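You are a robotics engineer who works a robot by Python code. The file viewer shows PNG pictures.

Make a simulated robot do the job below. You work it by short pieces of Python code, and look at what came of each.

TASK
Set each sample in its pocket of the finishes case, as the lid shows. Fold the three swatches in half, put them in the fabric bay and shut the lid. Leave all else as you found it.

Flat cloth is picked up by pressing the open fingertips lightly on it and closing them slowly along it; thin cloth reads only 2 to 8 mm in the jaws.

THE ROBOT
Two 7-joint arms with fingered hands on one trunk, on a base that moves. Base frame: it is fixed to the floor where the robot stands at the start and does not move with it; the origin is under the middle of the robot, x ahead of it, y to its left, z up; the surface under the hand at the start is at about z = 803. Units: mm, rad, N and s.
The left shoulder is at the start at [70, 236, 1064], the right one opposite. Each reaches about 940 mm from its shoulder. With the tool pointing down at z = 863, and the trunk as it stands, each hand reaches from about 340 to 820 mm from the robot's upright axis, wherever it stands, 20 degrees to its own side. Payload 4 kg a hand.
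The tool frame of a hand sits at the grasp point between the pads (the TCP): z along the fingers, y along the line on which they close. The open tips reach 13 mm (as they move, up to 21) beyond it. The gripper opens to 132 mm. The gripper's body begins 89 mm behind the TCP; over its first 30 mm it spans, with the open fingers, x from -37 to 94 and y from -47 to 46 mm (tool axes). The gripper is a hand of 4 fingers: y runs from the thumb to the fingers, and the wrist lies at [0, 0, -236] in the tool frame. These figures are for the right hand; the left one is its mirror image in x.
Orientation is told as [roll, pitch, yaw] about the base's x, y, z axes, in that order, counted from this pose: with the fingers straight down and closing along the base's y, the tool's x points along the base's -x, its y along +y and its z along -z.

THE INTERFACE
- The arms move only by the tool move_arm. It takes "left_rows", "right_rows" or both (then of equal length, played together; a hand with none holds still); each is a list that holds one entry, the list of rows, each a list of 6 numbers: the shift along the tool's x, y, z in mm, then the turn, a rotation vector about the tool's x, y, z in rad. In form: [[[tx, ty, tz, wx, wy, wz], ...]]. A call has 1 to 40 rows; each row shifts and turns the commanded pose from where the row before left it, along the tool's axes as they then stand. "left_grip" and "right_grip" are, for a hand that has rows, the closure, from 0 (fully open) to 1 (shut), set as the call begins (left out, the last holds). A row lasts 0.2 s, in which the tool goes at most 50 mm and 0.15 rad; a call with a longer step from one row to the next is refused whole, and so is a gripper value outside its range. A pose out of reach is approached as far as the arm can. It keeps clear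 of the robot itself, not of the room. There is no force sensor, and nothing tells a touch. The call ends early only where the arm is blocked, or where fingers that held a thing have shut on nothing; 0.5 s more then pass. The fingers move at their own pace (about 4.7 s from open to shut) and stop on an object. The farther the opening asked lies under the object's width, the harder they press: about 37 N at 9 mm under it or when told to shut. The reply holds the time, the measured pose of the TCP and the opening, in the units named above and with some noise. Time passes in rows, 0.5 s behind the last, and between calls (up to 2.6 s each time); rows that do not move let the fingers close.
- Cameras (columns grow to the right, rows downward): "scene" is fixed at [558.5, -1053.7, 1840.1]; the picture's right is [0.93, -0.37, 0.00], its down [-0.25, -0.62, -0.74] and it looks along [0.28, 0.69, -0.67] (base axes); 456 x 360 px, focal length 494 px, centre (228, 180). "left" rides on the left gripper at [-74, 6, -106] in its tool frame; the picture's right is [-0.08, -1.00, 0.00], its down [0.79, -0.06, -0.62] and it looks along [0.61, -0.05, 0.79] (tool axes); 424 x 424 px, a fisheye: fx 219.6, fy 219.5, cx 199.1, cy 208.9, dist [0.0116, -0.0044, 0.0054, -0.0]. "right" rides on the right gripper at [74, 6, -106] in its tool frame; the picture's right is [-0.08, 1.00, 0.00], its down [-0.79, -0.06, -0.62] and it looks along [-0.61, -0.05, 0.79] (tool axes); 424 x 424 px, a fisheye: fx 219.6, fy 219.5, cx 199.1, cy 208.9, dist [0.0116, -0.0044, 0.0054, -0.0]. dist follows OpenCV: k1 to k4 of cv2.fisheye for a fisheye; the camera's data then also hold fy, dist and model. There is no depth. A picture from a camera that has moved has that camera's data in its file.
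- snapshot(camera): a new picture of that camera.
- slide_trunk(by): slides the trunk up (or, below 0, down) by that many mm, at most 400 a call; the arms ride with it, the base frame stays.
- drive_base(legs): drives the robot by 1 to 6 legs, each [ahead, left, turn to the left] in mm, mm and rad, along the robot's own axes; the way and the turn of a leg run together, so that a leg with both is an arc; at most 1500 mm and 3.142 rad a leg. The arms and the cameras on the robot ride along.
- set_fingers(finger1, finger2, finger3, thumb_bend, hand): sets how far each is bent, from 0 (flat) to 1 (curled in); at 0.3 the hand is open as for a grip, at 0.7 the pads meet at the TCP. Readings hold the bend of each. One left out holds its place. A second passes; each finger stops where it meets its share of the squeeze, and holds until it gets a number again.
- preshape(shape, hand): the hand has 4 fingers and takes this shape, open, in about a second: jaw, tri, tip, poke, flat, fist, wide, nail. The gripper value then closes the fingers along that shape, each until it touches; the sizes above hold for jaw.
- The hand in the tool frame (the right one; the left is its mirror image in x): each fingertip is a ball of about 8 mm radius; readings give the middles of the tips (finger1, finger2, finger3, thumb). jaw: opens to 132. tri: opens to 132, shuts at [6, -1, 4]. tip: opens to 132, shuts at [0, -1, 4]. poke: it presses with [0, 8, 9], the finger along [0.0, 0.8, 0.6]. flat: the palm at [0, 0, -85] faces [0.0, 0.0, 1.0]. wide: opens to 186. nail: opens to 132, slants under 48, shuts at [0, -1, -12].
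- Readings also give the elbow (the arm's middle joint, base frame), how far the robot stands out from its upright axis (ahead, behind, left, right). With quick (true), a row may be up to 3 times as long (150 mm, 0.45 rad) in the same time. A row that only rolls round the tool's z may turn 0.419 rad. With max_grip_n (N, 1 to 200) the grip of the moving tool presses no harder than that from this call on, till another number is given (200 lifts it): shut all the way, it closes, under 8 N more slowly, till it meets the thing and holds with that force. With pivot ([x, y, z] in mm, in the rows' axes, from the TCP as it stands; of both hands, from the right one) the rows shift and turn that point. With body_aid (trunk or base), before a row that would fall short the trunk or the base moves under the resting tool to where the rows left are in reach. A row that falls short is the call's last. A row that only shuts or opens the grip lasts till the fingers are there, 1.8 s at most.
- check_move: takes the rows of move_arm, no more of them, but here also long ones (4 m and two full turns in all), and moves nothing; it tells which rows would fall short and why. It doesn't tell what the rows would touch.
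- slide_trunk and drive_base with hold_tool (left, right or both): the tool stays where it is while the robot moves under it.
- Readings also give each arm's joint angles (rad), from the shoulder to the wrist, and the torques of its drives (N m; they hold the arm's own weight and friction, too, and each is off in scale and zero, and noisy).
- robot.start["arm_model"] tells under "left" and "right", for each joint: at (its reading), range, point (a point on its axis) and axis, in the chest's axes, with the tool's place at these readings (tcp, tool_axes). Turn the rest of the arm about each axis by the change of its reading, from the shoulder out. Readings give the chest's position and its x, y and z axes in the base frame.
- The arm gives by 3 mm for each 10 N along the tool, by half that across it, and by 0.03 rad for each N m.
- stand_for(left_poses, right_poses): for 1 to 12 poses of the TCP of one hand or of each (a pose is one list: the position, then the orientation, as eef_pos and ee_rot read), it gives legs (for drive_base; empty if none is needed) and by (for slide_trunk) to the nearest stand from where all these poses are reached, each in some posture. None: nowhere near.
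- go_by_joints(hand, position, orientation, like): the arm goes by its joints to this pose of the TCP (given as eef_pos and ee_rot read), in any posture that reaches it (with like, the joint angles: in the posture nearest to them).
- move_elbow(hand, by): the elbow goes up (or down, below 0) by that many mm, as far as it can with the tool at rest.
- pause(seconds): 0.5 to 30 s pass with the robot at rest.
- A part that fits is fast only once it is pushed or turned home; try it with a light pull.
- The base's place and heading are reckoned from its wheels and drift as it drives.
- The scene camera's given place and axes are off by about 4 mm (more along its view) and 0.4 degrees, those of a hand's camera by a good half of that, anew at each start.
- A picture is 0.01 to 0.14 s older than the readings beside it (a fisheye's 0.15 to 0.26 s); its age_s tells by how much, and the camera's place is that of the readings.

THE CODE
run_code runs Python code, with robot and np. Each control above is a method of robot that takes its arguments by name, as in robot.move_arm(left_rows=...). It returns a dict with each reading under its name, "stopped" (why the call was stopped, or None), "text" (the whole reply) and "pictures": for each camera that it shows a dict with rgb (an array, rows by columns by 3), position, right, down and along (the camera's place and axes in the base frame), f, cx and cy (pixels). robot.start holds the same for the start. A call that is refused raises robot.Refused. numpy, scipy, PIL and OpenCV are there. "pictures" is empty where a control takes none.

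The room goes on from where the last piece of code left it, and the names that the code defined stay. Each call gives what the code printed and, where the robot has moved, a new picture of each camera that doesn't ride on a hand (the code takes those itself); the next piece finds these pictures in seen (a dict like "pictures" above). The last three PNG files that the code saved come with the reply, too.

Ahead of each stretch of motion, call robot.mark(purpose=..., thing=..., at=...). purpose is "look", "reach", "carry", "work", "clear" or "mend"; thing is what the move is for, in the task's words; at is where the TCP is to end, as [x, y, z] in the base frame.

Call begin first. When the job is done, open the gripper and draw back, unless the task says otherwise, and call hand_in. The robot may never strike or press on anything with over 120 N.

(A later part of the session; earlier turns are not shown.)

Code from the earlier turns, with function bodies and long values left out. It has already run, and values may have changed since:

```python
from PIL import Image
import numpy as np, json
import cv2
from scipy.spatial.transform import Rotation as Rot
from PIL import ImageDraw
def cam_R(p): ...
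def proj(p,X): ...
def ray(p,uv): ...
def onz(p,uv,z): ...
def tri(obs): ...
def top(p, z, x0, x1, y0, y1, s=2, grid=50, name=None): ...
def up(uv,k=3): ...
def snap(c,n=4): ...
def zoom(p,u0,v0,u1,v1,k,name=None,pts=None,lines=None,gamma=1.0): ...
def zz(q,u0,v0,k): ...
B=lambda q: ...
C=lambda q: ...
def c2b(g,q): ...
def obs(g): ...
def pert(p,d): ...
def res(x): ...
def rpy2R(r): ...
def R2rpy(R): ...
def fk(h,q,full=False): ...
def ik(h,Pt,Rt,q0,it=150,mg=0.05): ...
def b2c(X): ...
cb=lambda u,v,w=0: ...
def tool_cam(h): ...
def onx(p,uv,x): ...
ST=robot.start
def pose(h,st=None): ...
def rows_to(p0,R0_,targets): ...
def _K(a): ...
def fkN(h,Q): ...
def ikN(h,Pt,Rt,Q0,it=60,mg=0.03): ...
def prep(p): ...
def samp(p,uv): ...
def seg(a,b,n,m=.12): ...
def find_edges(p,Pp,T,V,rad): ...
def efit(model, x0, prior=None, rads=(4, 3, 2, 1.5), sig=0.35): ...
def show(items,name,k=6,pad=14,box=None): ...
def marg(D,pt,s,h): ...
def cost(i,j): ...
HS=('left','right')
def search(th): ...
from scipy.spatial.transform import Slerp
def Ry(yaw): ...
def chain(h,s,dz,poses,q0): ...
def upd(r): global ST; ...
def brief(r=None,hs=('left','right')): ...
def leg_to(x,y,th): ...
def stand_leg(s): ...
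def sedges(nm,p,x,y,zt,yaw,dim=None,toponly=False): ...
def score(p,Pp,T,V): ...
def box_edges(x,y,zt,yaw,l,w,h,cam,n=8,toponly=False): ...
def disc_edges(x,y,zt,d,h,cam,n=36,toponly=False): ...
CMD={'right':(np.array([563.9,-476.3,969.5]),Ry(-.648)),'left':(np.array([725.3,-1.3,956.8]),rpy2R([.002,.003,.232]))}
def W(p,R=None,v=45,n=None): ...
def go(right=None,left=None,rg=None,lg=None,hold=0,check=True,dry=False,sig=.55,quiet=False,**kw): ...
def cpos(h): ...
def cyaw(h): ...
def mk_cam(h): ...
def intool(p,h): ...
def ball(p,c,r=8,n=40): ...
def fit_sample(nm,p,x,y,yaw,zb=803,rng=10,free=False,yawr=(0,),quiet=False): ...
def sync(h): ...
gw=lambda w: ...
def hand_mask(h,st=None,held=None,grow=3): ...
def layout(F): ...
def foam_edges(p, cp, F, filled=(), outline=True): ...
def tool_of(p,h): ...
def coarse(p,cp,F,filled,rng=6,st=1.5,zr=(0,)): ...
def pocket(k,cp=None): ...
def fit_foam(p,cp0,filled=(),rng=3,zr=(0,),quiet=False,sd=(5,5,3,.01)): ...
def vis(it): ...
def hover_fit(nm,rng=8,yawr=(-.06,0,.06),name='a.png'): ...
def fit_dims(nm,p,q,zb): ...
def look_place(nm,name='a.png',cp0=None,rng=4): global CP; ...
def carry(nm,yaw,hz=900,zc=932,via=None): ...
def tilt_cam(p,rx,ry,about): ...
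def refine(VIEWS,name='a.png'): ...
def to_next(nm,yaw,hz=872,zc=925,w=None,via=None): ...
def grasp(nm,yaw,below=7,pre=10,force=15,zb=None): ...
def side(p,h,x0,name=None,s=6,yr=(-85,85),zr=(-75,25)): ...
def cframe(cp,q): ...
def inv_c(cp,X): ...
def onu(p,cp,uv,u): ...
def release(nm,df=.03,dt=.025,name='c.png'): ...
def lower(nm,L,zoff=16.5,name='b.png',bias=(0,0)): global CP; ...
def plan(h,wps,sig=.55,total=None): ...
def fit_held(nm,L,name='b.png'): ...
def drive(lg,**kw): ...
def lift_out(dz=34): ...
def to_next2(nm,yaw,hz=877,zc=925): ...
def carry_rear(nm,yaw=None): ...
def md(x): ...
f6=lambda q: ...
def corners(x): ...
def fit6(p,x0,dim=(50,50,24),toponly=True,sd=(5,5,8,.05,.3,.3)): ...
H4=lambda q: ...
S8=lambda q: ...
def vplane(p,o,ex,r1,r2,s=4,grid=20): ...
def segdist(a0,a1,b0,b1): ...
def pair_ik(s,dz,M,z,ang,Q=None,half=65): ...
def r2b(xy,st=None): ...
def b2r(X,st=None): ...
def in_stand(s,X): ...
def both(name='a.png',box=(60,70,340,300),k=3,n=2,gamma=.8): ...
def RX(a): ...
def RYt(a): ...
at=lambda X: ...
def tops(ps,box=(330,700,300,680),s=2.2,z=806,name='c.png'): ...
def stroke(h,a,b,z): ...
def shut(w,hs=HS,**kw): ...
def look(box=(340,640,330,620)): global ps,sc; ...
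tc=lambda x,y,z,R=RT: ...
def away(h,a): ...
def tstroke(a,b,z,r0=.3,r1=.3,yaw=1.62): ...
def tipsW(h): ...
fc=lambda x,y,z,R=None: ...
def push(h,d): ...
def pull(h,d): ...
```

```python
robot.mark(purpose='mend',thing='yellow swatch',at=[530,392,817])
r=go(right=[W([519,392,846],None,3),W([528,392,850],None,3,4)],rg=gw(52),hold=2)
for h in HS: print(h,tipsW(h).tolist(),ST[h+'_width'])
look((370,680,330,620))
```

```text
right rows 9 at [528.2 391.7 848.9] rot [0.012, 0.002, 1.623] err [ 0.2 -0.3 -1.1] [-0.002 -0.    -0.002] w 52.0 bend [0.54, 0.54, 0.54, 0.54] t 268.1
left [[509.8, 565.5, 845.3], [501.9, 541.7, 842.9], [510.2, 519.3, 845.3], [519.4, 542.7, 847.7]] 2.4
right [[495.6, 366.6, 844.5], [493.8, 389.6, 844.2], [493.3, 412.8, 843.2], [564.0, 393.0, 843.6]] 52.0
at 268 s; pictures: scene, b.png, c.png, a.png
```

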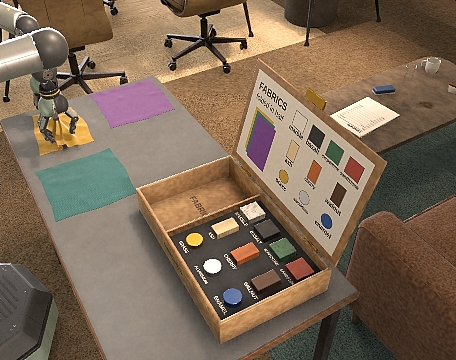

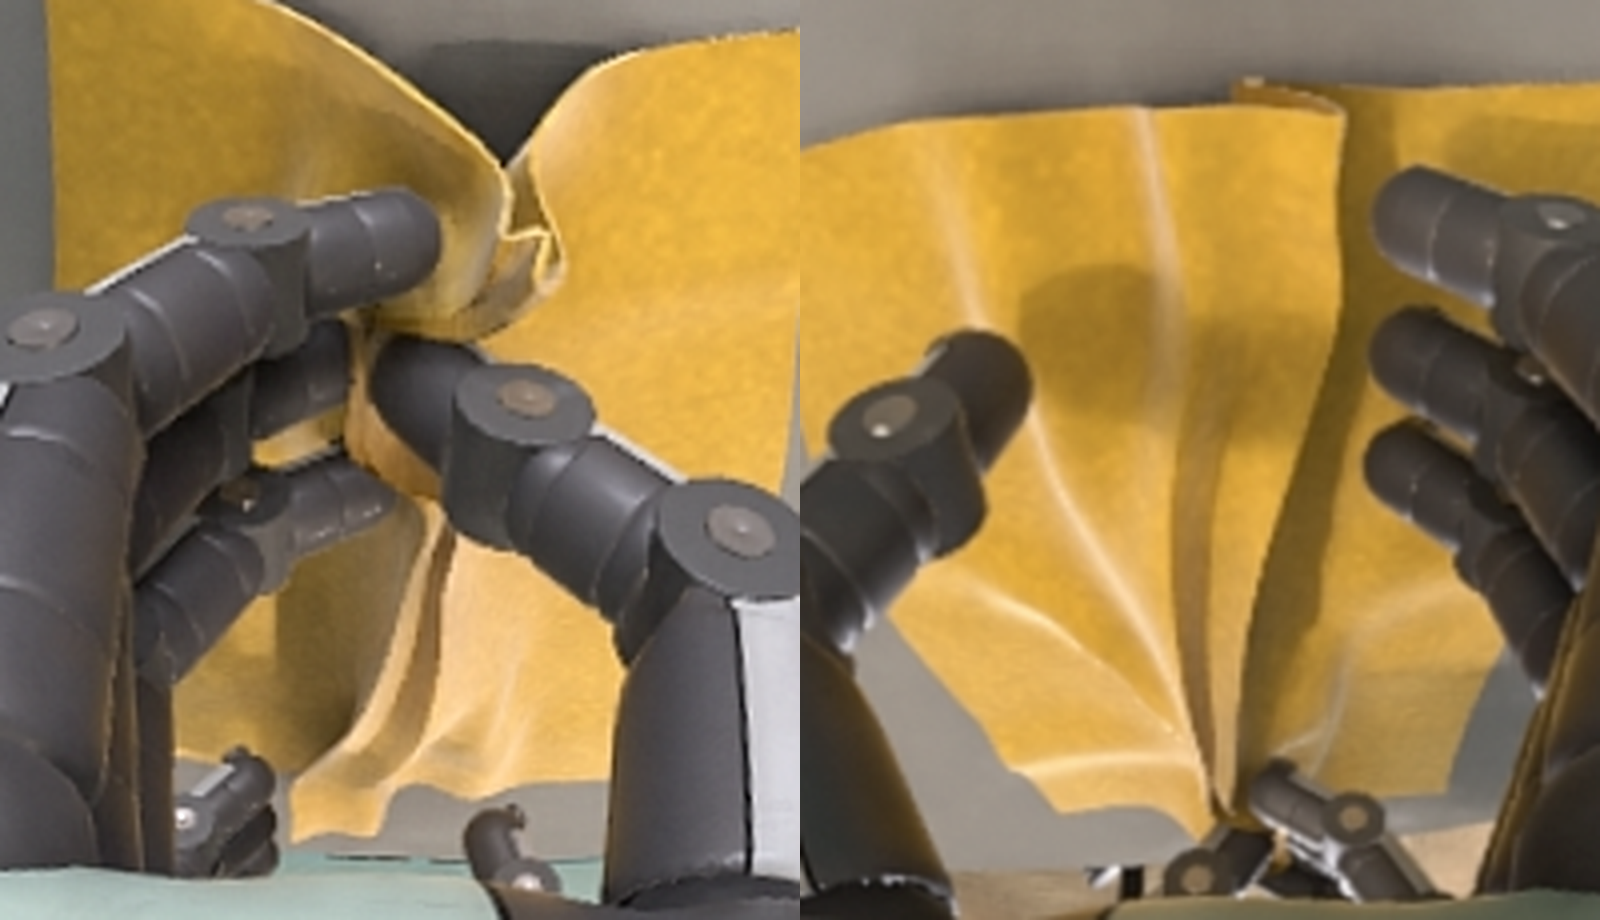

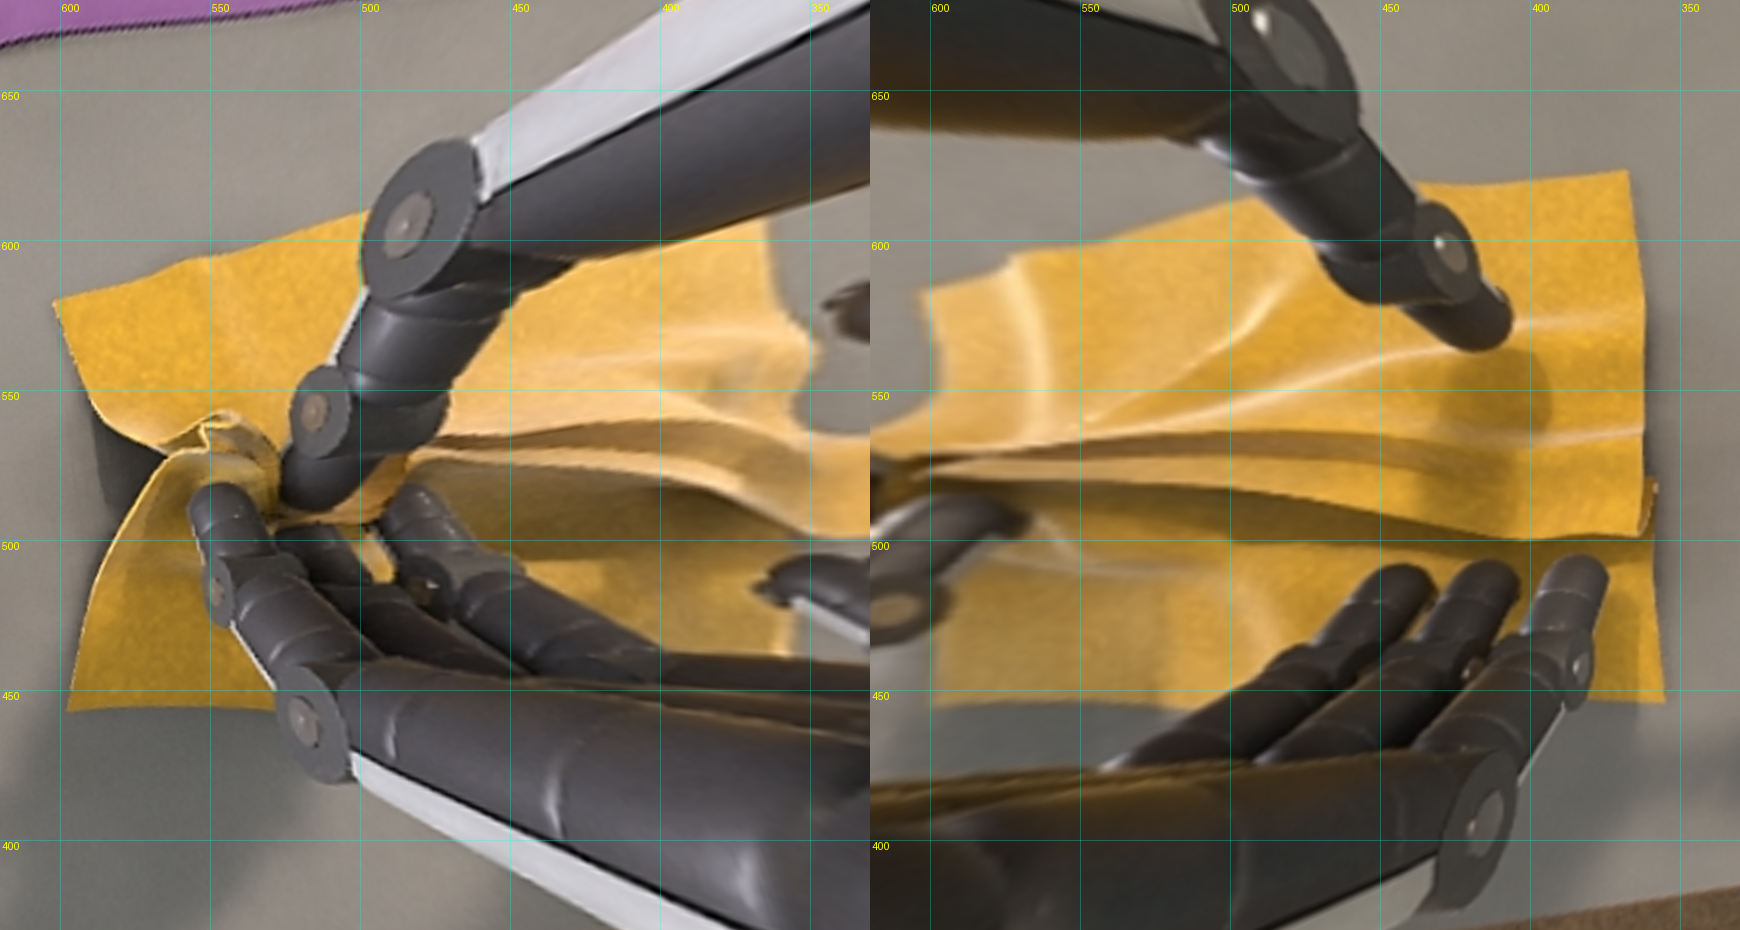

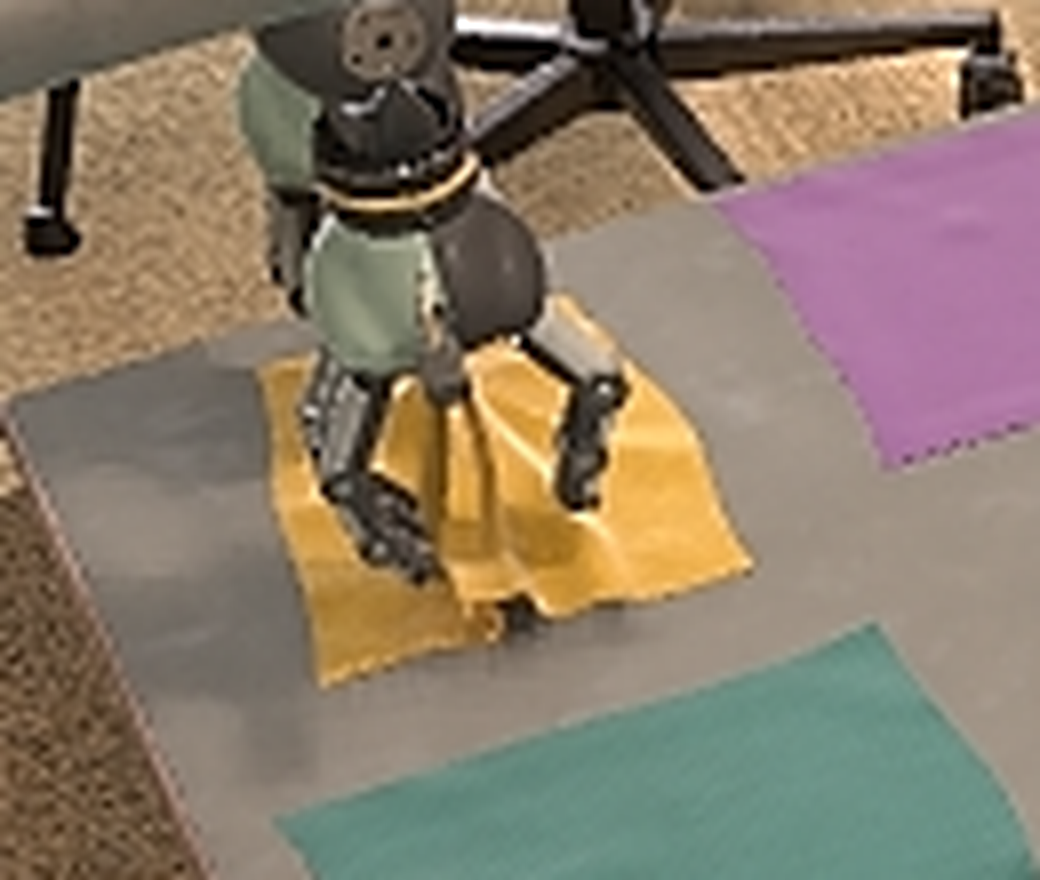

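```python
r=go(right=[W([523,392,843],None,8),W([523,392,820],None,8)])
r=go(right=[W([531.5,392,820],None,1.2)],rg=1.,hold=3)
for h in HS: print(h,tipsW(h).tolist(),ST[h+'_width'])
look((370,680,330,620))
```

```text
right rows 6 at [522.7 391.8 819.1] rot [0.012, 0.002, 1.623] err [-0.3 -0.2 -0.9] [-0.002 -0.    -0.002] w 51.8 bend [0.54, 0.54, 0.54, 0.54] t 269.6
right rows 12 at [528.9 392.6 820. ] rot [0.016, 0.002, 1.627] err [-2.6  0.6  0. ] [-0.002  0.004  0.002] w 1.8 bend [0.68, 0.7, 0.74, 0.69] t 274.6
left [[509.3, 564.6, 847.1], [501.0, 541.5, 842.6], [509.7, 519.1, 845.4], [518.9, 542.5, 847.8]] 2.2
right [[517.5, 369.2, 817.3], [522.0, 391.5, 814.0], [530.8, 416.5, 817.2], [539.2, 393.8, 816.7]] 1.8
at 275 s; pictures: scene, b.png, c.png, a.png
```

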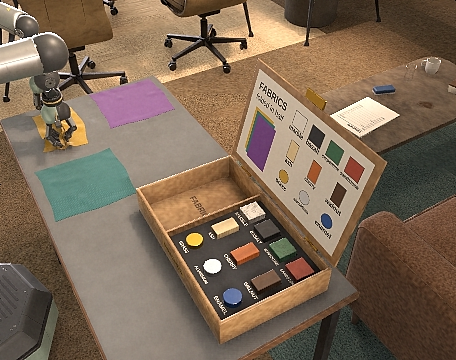

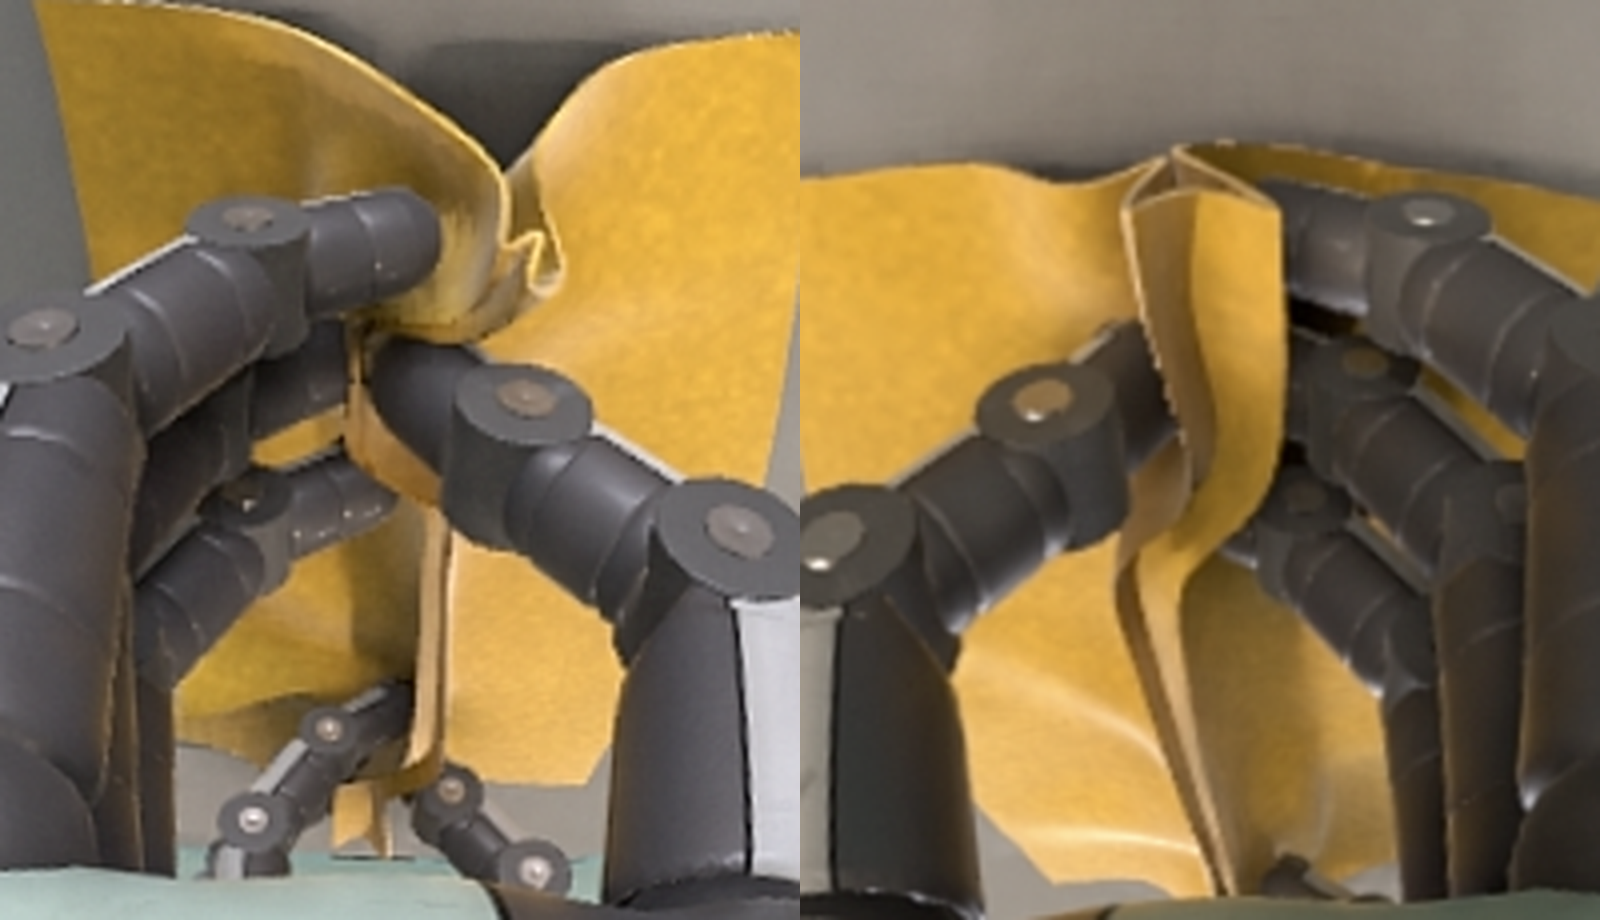

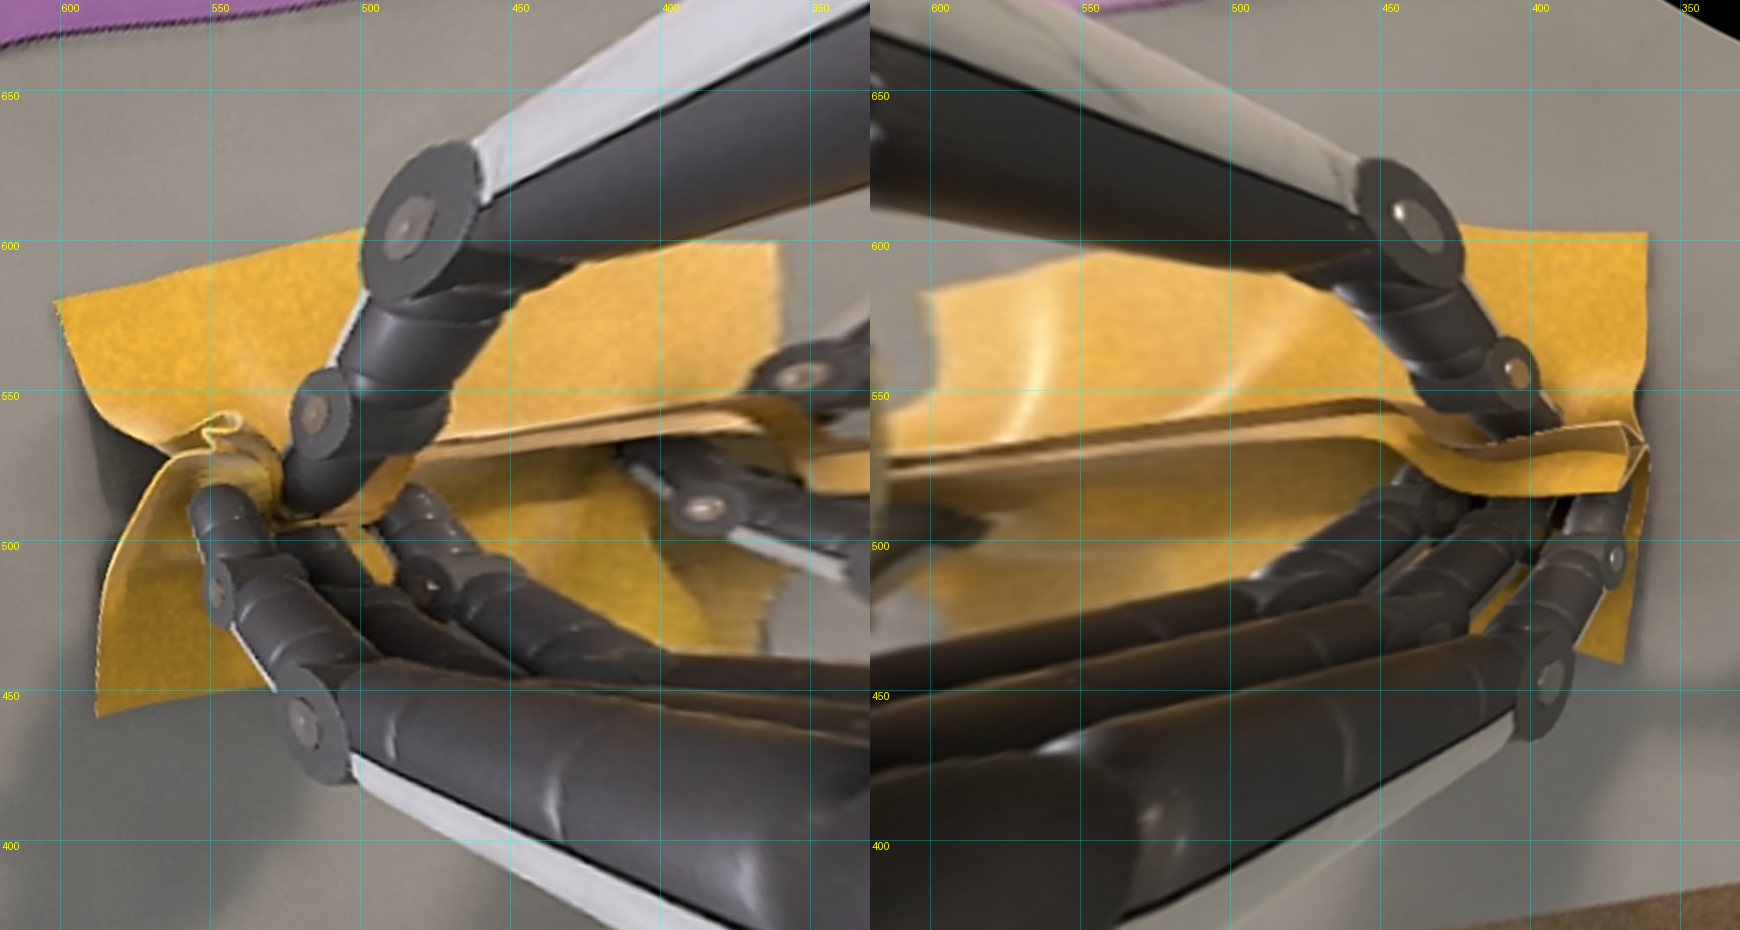

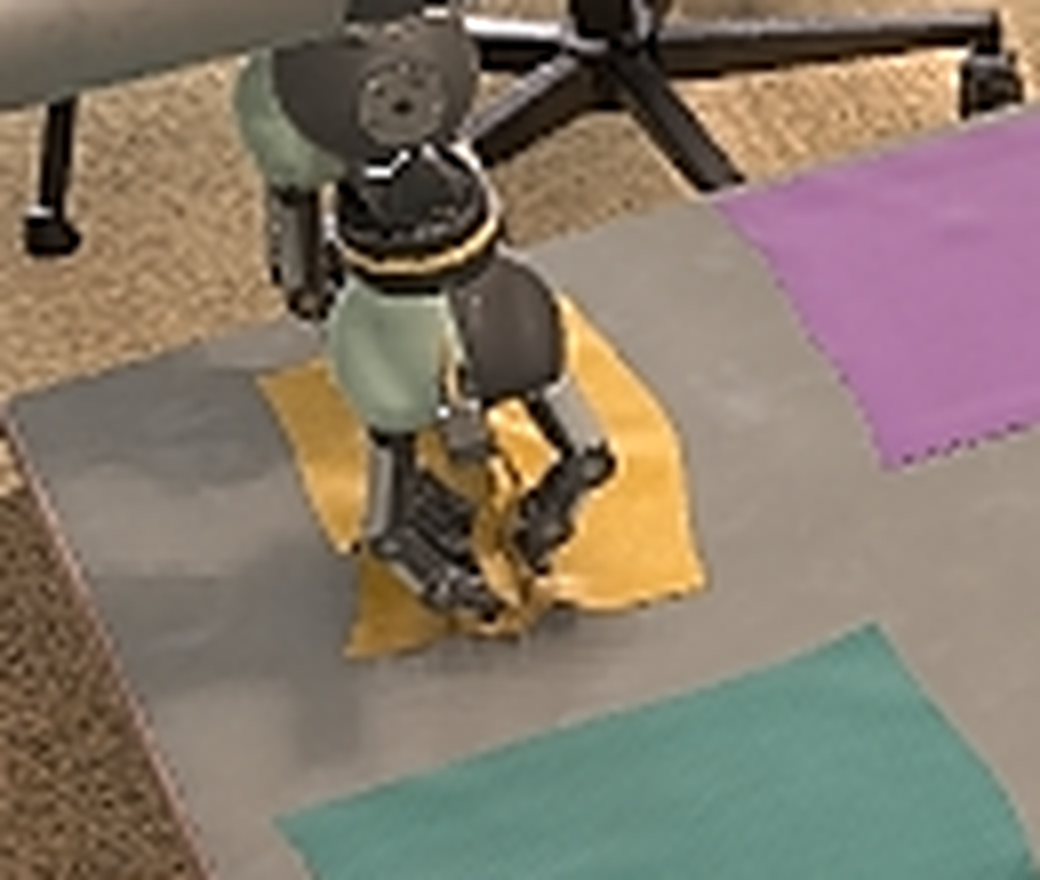

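```python
robot.mark(purpose='work',thing='yellow swatch',at=[524,392,950])
r=go(right=[W([531,392,840],None,10),W([526,391.5,950],None,22)],left=[W([514,541,856],None,10,2),W([515,541.5,964],None,22)],hold=2)
for h in HS: print(h,tipsW(h).tolist(),ST[h+'_width'])
```

```text
right rows 11 at [525.1 391.  948.7] rot [0.012, 0.002, 1.625] err [-0.9 -0.5 -1.3] [-0.002 -0.    -0.   ] w 0.2 bend [0.68, 0.7, 0.75, 0.69] t 277.2
left rows 11 at [515.1 542.5 961.9] rot [0.019, -0.004, 1.625] err [ 0.1  1.  -2.1] [0.004 0.001 0.   ] w 2.2 bend [0.73, 0.68, 0.72, 0.71] t 277.2
left [[511.8, 564.8, 960.3], [503.5, 541.7, 955.8], [512.2, 519.3, 958.6], [521.4, 542.7, 961.0]] 2.2
right [[514.6, 367.8, 945.5], [518.1, 389.6, 941.8], [528.3, 414.3, 946.3], [533.4, 391.3, 945.0]] 0.2
at 277 s; pictures: scene
```

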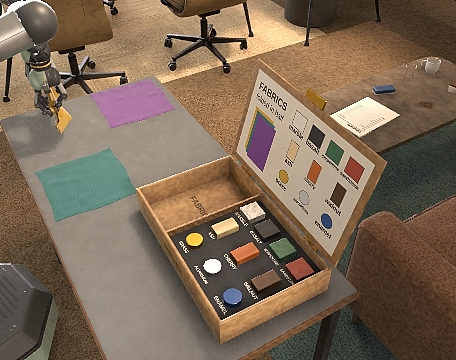

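```python
ps=both('b.png',box=(60,40,340,330),k=3,n=4,gamma=.9)
sc=snap('scene',8); zoom(sc,0,50,130,180,8,'a.png',gamma=1.0)
```

```text
at 278 s; pictures: b.png, a.png
```

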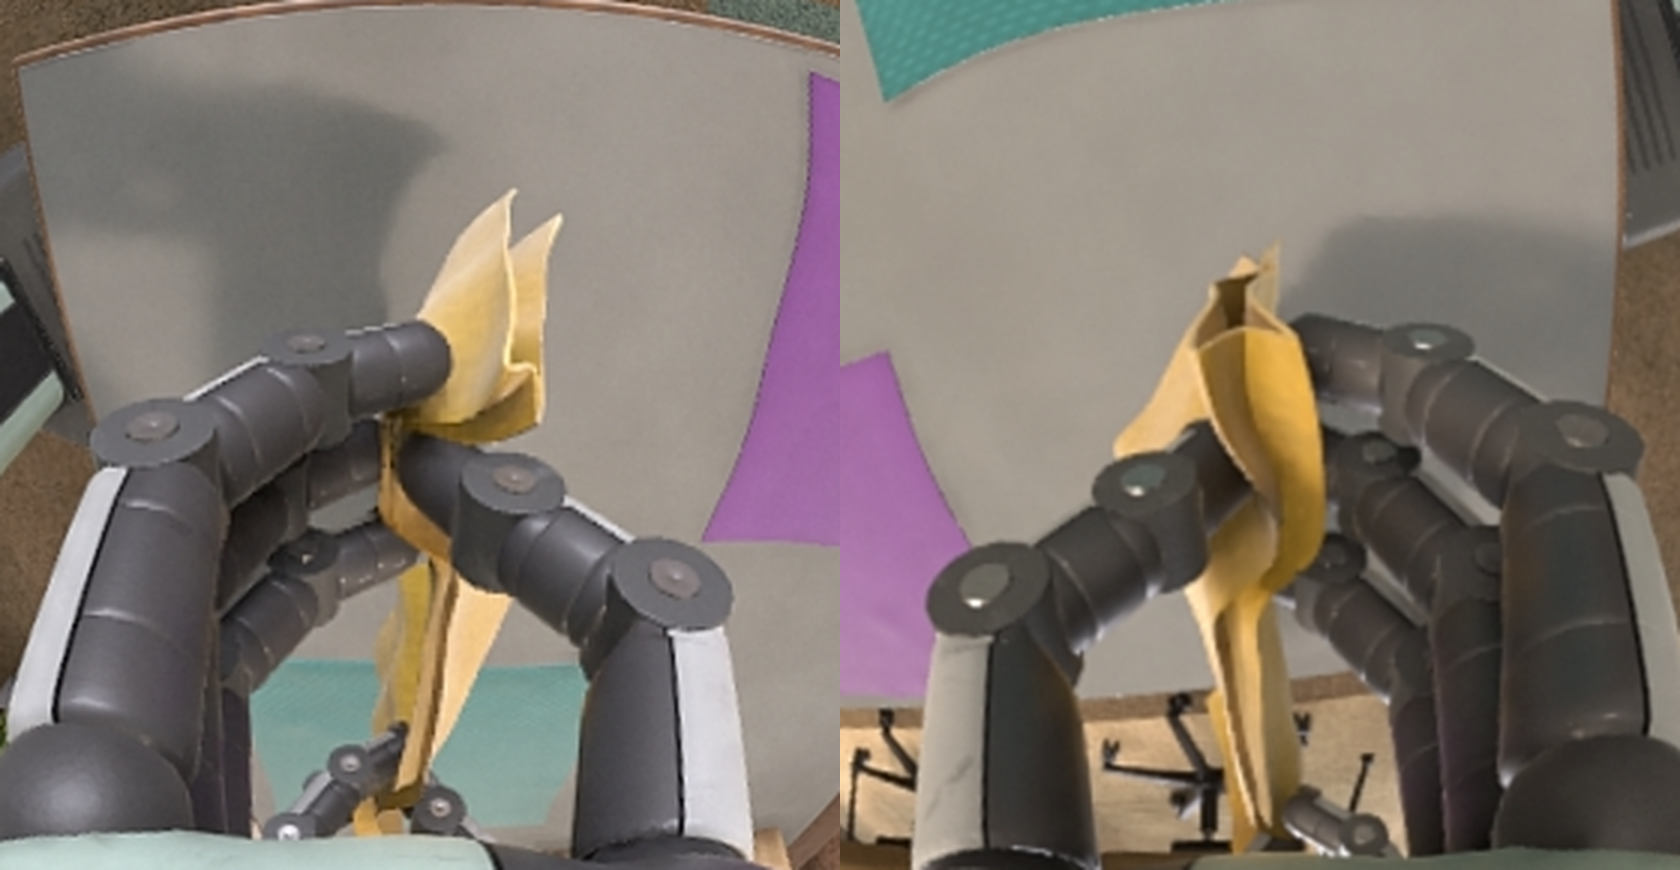

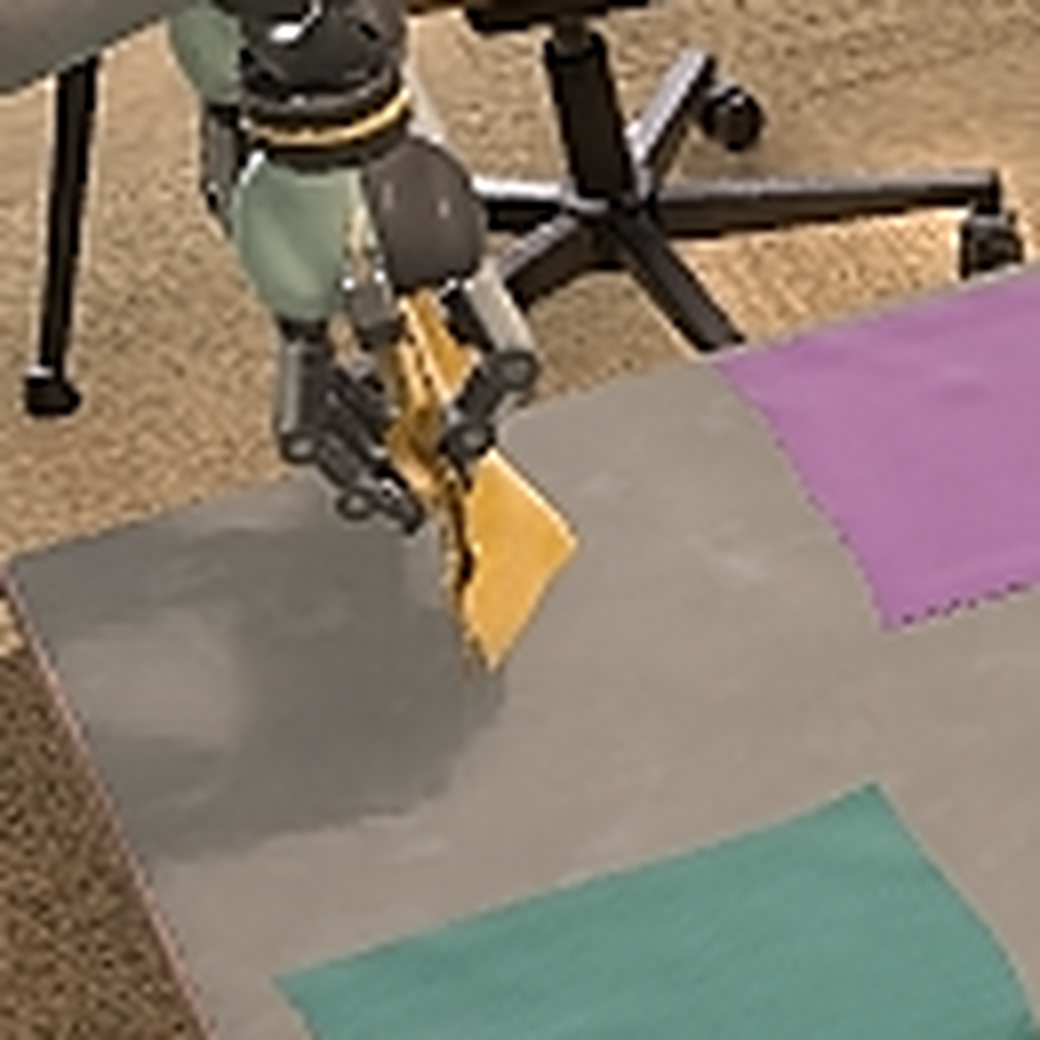

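```python
CP=np.array([755,-499,857.3,.124])
def Cw(u,v,z): 
    X=cframe(CP,[u,v,0]); X[2]=z; return X
def wC(X): 
    q=inv_c(CP,np.array(X,float)); q[...,2]=np.array(X,float)[...,2]; return q
LEAN={'left':-.03,'right':-.14}
def HR(h,roll=0,lean=None): return Ry(CP[3])@RYt(LEAN[h] if lean is None else lean)@RX(roll)
def standW(s): X=Cw(s[0],s[1],0); return np.array([X[0],X[1],CP[3]+s[2]])
def pre(X,R,S):
    x0,y0,t0=ST['robot x, y, heading']; Q=Rot.from_rotvec([0,0,t0-S[2]]).as_matrix()
    return Q@(np.array(X)-[S[0],S[1],0])+[x0,y0,0],Q@R
def simq(pl):
    # joints along planned poses (present base frame), least arm-arm distance
    cp=np.array(ST['chest position']); A_=np.array(ST['chest axes'],float).reshape(3,3)
    Q={h:np.array(ST[h+'_joint angles'])[None] for h in HS}; out=[]
    for k in range(len(pl['left'])):
        pts={}; er=[]
        for h in HS:
            p,R=pl[h][k]; Q[h],e=ikN(h,(A_@(p-cp))[None],(A_@R)[None],Q[h],it=15); er.append(e[0]); f=fkN(h,Q[h]); pts[h]=np.vstack([f[2][0],f[0]-f[1][0][:,2]*90])
        dm=min(segdist(pts['left'][i],pts['left'][i+1],pts['right'][j],pts['right'][j+1]) for i in (2,3,4,5,6) for j in (2,3,4,5,6))
        out.append((dm,max(er),{h:Q[h][0].copy() for h in HS}))
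    return out
def pair_turn(tgt,n=5,zm=None):
    # waypoints that turn the pair rigidly about its middle while it goes to tgt {h:(p,R)}
    p0={h:CMD[h][0] for h in HS}; p1={h:tgt[h][0] for h in HS}
    f=lambda P:((P['left']+P['right'])/2,P['left']-P['right'])
    (m0,d0),(m1,d1)=f(p0),f(p1); a0,a1=np.arctan2(d0[1],d0[0]),np.arctan2(d1[1],d1[0]); a1=a0+(a1-a0+np.pi)%(2*np.pi)-np.pi
    out={h:[] for h in HS}
    for t in np.linspace(0,1,n+1)[1:]:
        a=a0+t*(a1-a0); L=(1-t)*np.hypot(*d0[:2])+t*np.hypot(*d1[:2]); d=np.array([L*np.cos(a),L*np.sin(a),(1-t)*d0[2]+t*d1[2]]); m=m0+t*(m1-m0)
        for h,sg in (('left',1),('right',-1)):
            R=Slerp([0,1],Rot.from_matrix([CMD[h][1],tgt[h][1]]))(t).as_matrix(); out[h].append((m+sg*d/2,R))
    return out
UH={'left':218,'right':67}
LAY={'left':[(505,1000,-.15),(478,935,-.3),(476,905,-.35),(440,875,-.25),(405,845,-.1),(380,828,0)],
     'right':[(500,988,-.15),(470,922,-.3),(464,893,-.35),(437,868,-.25),(407,843,-.1),(385,830,0)]}
for s in [(-355,635,-.43),(-355,600,-.43),(-355,660,-.55),(-355,690,-.6),(-355,560,-.3)]:
    S=standW(s); tg={h:[pre(Cw(UH[h],v,z),HR(h,ro),S) for v,z,ro in LAY[h]] for h in HS}
    pt=pair_turn({h:tg[h][0] for h in HS})
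    wp={h:[W(p,R,45,1.5) for p,R in pt[h]]+[W(p,R,45,2) for p,R in tg[h][1:]] for h in HS}
    pl={h:plan(h,wp[h],.55,22) for h in HS}; o=simq(pl)
    print(s,'dm',np.round([x[0] for x in o[::3]]),'err',round(max(x[1] for x in o),1),{h:np.round(o[-1][2][h],2).tolist() for h in HS})
    go(left=wp['left'],right=wp['right'],dry=True)
```

```text
(-355, 635, -0.43) dm [139. 144. 148. 148. 137. 134. 135. 135.] err 0.0 {'left': [1.64, -0.11, -2.29, 0.97, -0.98, 0.41, -1.52], 'right': [1.6, 0.33, -1.99, 1.81, -1.09, -0.19, 1.02]}
rows 19 check: ok
(-355, 600, -0.43) dm [139. 145. 150. 152. 143. 141. 142. 142.] err 0.0 {'left': [1.67, 0.01, -2.26, 1.15, -0.97, 0.33, -1.5], 'right': [1.59, 0.25, -1.98, 1.8, -1.1, -0.2, 1.1]}
rows 19 check: ok
(-355, 660, -0.55) dm [139. 146. 151. 153. 144. 142. 145. 145.] err 0.0 {'left': [1.65, 0.01, -2.27, 1.05, -0.98, 0.37, -1.47], 'right': [1.6, 0.23, -1.99, 1.69, -1.07, -0.13, 0.9]}
rows 19 check: ok
(-355, 690, -0.6) dm [139. 146. 150. 153. 143. 140. 144. 145.] err 0.0 {'left': [1.64, -0.0, -2.29, 0.97, -0.99, 0.41, -1.47], 'right': [1.6, 0.22, -2.0, 1.63, -1.05, -0.1, 0.8]}
rows 19 check: ok
(-355, 560, -0.3) dm [139. 144. 147. 147. 136. 133. 133. 133.] err 0.0 {'left': [1.67, -0.08, -2.26, 1.12, -0.96, 0.35, -1.56], 'right': [1.59, 0.3, -1.98, 1.9, -1.13, -0.25, 1.26]}
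rows 19 check: ok
at 278 s; pictures: scene
```

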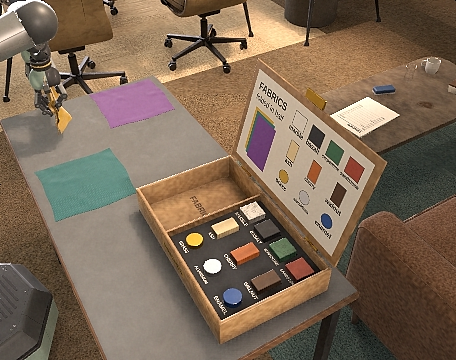

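```python
SP=(-355,660,-.55); S=standW(SP)
tg={h:pre(Cw(UH[h],*LAY[h][0][:2]),HR(h,LAY[h][0][2]),S) for h in HS}
pt=pair_turn(tg)
robot.mark(purpose='carry',thing='yellow swatch',at=Cw(UH['right'],385,830).tolist())
r=go(left=[W(p,R,45,1.4) for p,R in pt['left']],right=[W(p,R,45,1.4) for p,R in pt['right']])
if r and not r['stopped']:
    lg_=leg_to(*S); print(lg_); drive(lg_)
    for h in HS: print(h,wC(pose(h)[0]),ST[h+'_width'],ST[h+'_fingertips'])
```

```text
right rows 9 at [398.1 532.  986.3] rot [0.145, -0.138, 1.005] err [-0.4 -0.2 -1.7] [-0.004 -0.003  0.002] w 0.2 bend [0.68, 0.7, 0.75, 0.69] t 280.7
left rows 9 at [475.8 663.  998.4] rot [0.15, -0.026, 1.007] err [ 0.2  0.9 -1.6] [-0.003  0.002  0.005] w 2.2 bend [0.73, 0.68, 0.72, 0.71] t 280.7
[292.00037461405674, -159.53829812651819, -0.8780000000000001]
left [917.0, 41.1, 998.6] [0.153, -0.026, 0.145] cmd rot [ 0.15  -0.03   0.141] w 2.0
right [767.1, 14.1, 986.6] [0.154, -0.136, 0.134] cmd rot [ 0.15  -0.14   0.141] w 0.2
base [328.7, 112.0, -0.409] t 283.3
left [227.55704299 515.91646823 998.6       ] 2.0 [[-22.4, 2.1, 1.7], [0.2, 11.5, 6.3], [23.0, 4.1, 3.3], [0.1, -6.3, 0.8]]
right [ 75.46857151 507.66378117 986.6       ] 0.2 [[22.6, 11.7, 3.4], [1.0, 7.0, 7.0], [-23.1, -4.5, 2.3], [0.1, -8.4, 3.6]]
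at 283 s; pictures: scene
```

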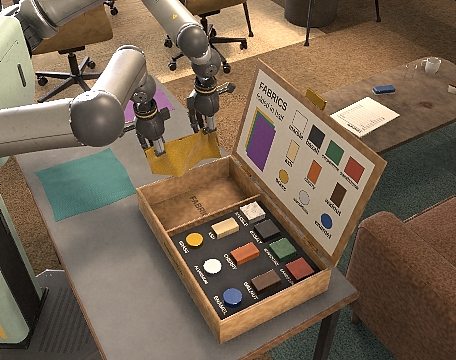

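```python
def bay_lines(cp=None):
    cp=CP if cp is None else cp
    f=lambda u,v,z:cframe(cp,[u,v,z-857.3])
    zt=886.5
    return [[f(8,315,zt),f(8,491,zt),f(296,491,zt),f(296,315,zt)],[f(0,0,zt),f(0,500,zt),f(304,500,zt),f(304,0,zt)],[f(8,315,878),f(296,315,878)],[f(8,315,811),f(8,491,811),f(296,491,811),f(296,315,811),f(8,315,811)]]
ps=[snap(h,5) for h in HS]
Image.fromarray(np.concatenate([np.array(zoom(p,0,0,424,340,2,gamma=.85,lines=bay_lines())) for p in ps],1)).save('b.png')
sc=snap('scene',8); zoom(sc,90,60,300,260,5,'a.png',gamma=.9)
```

```text
at 284 s; pictures: b.png, a.png
```

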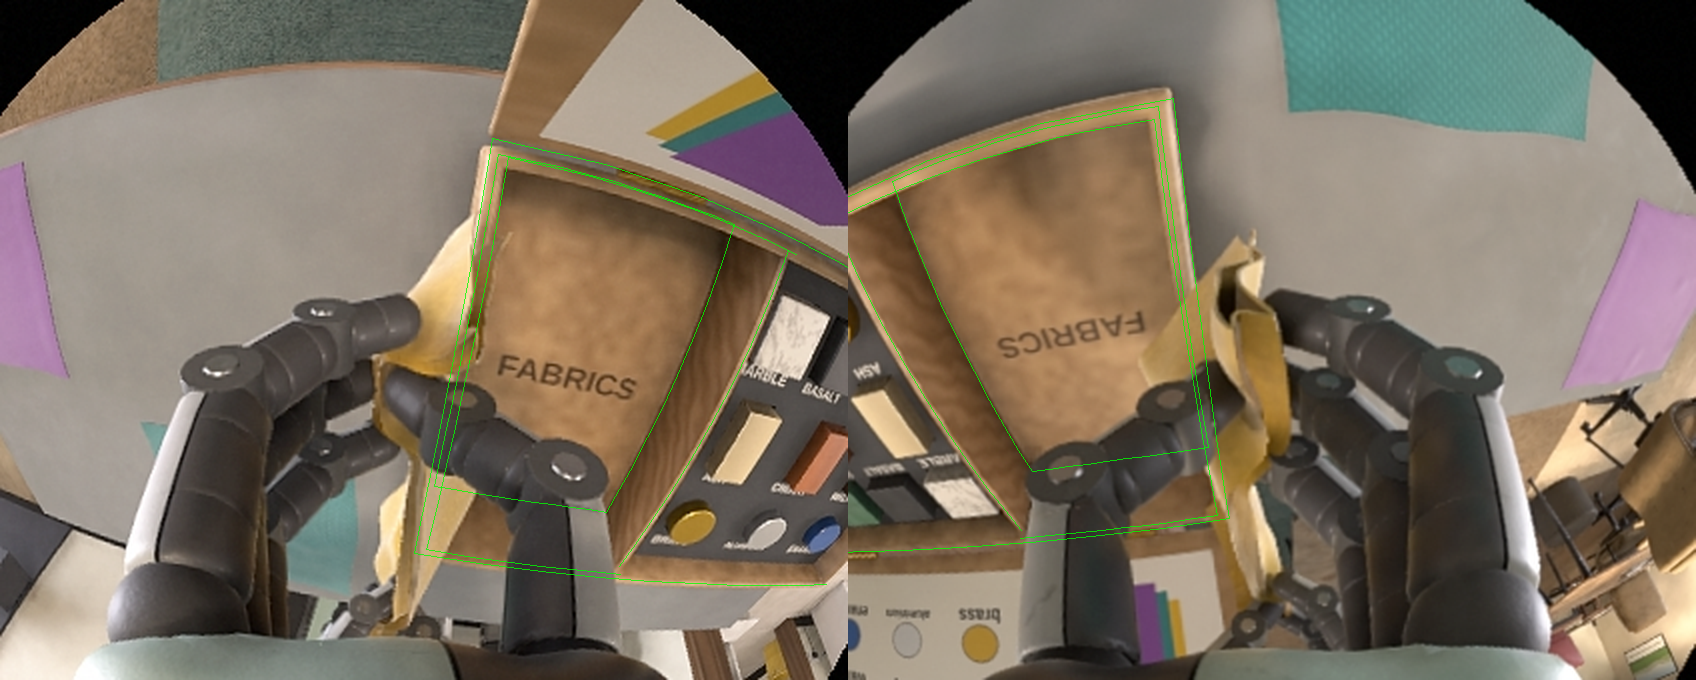

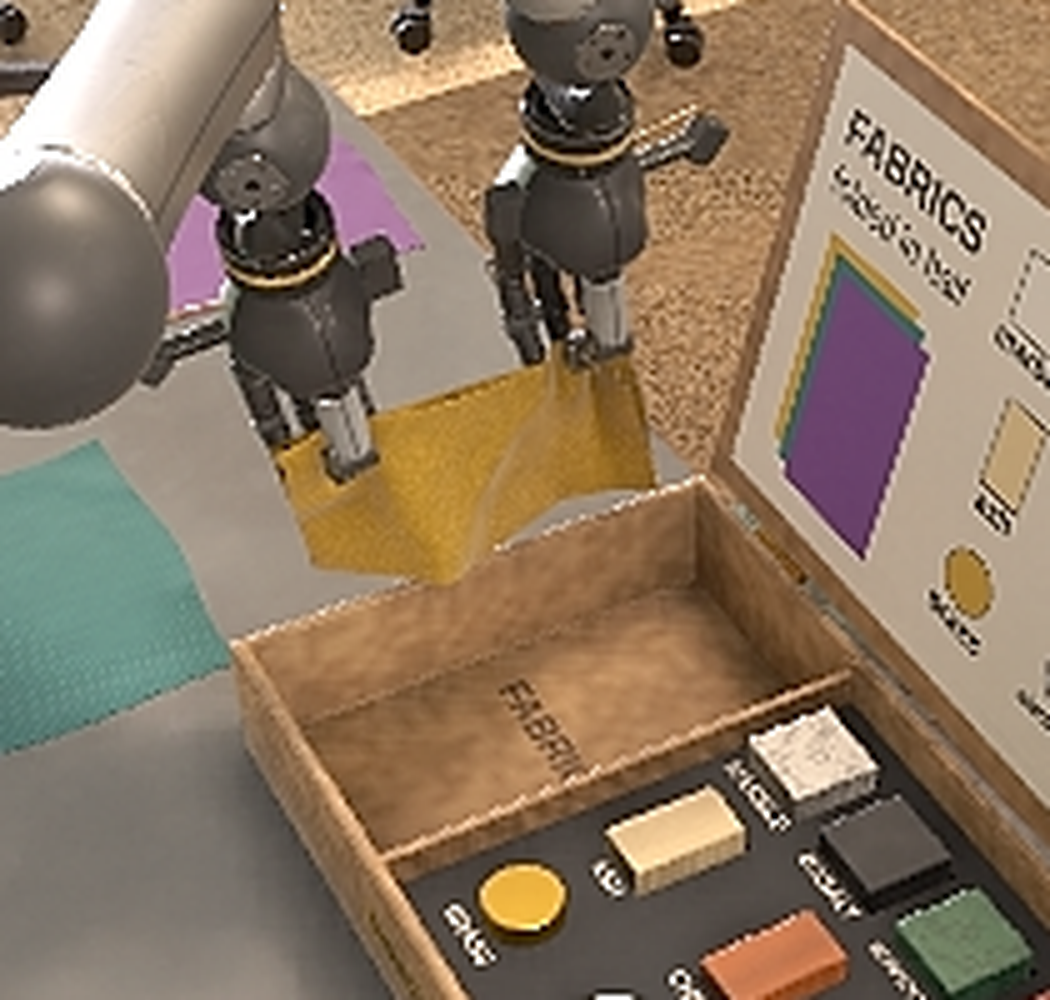

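```python
def topC(p,z,u0,u1,v0,v1,s=3,grid=20,gamma=.8):
    us=u1-(np.arange(int((u1-u0)*s))+.5)/s; vs=v1-(np.arange(int((v1-v0)*s))+.5)/s
    U,V=np.meshgrid(us,vs,indexing='ij'); X=cframe(CP,np.stack([U,V,np.full_like(U,z-CP[2])],-1))
    uv=proj(p,X).astype(np.float32); a=(255*(p['rgb']/255.)**gamma).astype(np.uint8)
    im=Image.fromarray(cv2.remap(a,uv[...,0],uv[...,1],cv2.INTER_CUBIC)); d=ImageDraw.Draw(im,'RGBA')
    for x in range(int(np.ceil(u0/grid)*grid),int(u1)+1,grid):
        d.line([(0,(u1-x)*s),(im.width,(u1-x)*s)],fill=(0,255,255,45)); d.text((2,(u1-x)*s),str(x),fill=(255,0,0,255))
    for y in range(int(np.ceil(v0/grid)*grid),int(v1)+1,grid):
        d.line([((v1-y)*s,0),((v1-y)*s,im.height)],fill=(0,255,255,45)); d.text(((v1-y)*s+2,2),str(y),fill=(255,0,0,255))
    return im
def topsC(ps,z,box=(-20,330,280,530),s=3.2,name='c.png',**k):
    Image.fromarray(np.concatenate([np.array(topC(p,z,*box,s,**k)) for p in ps],1)).save(name)
topsC(ps,886.5,name='a.png'); topsC(ps,811.5,name='c.png')
```

```text
at 284 s; pictures: a.png, c.png
```

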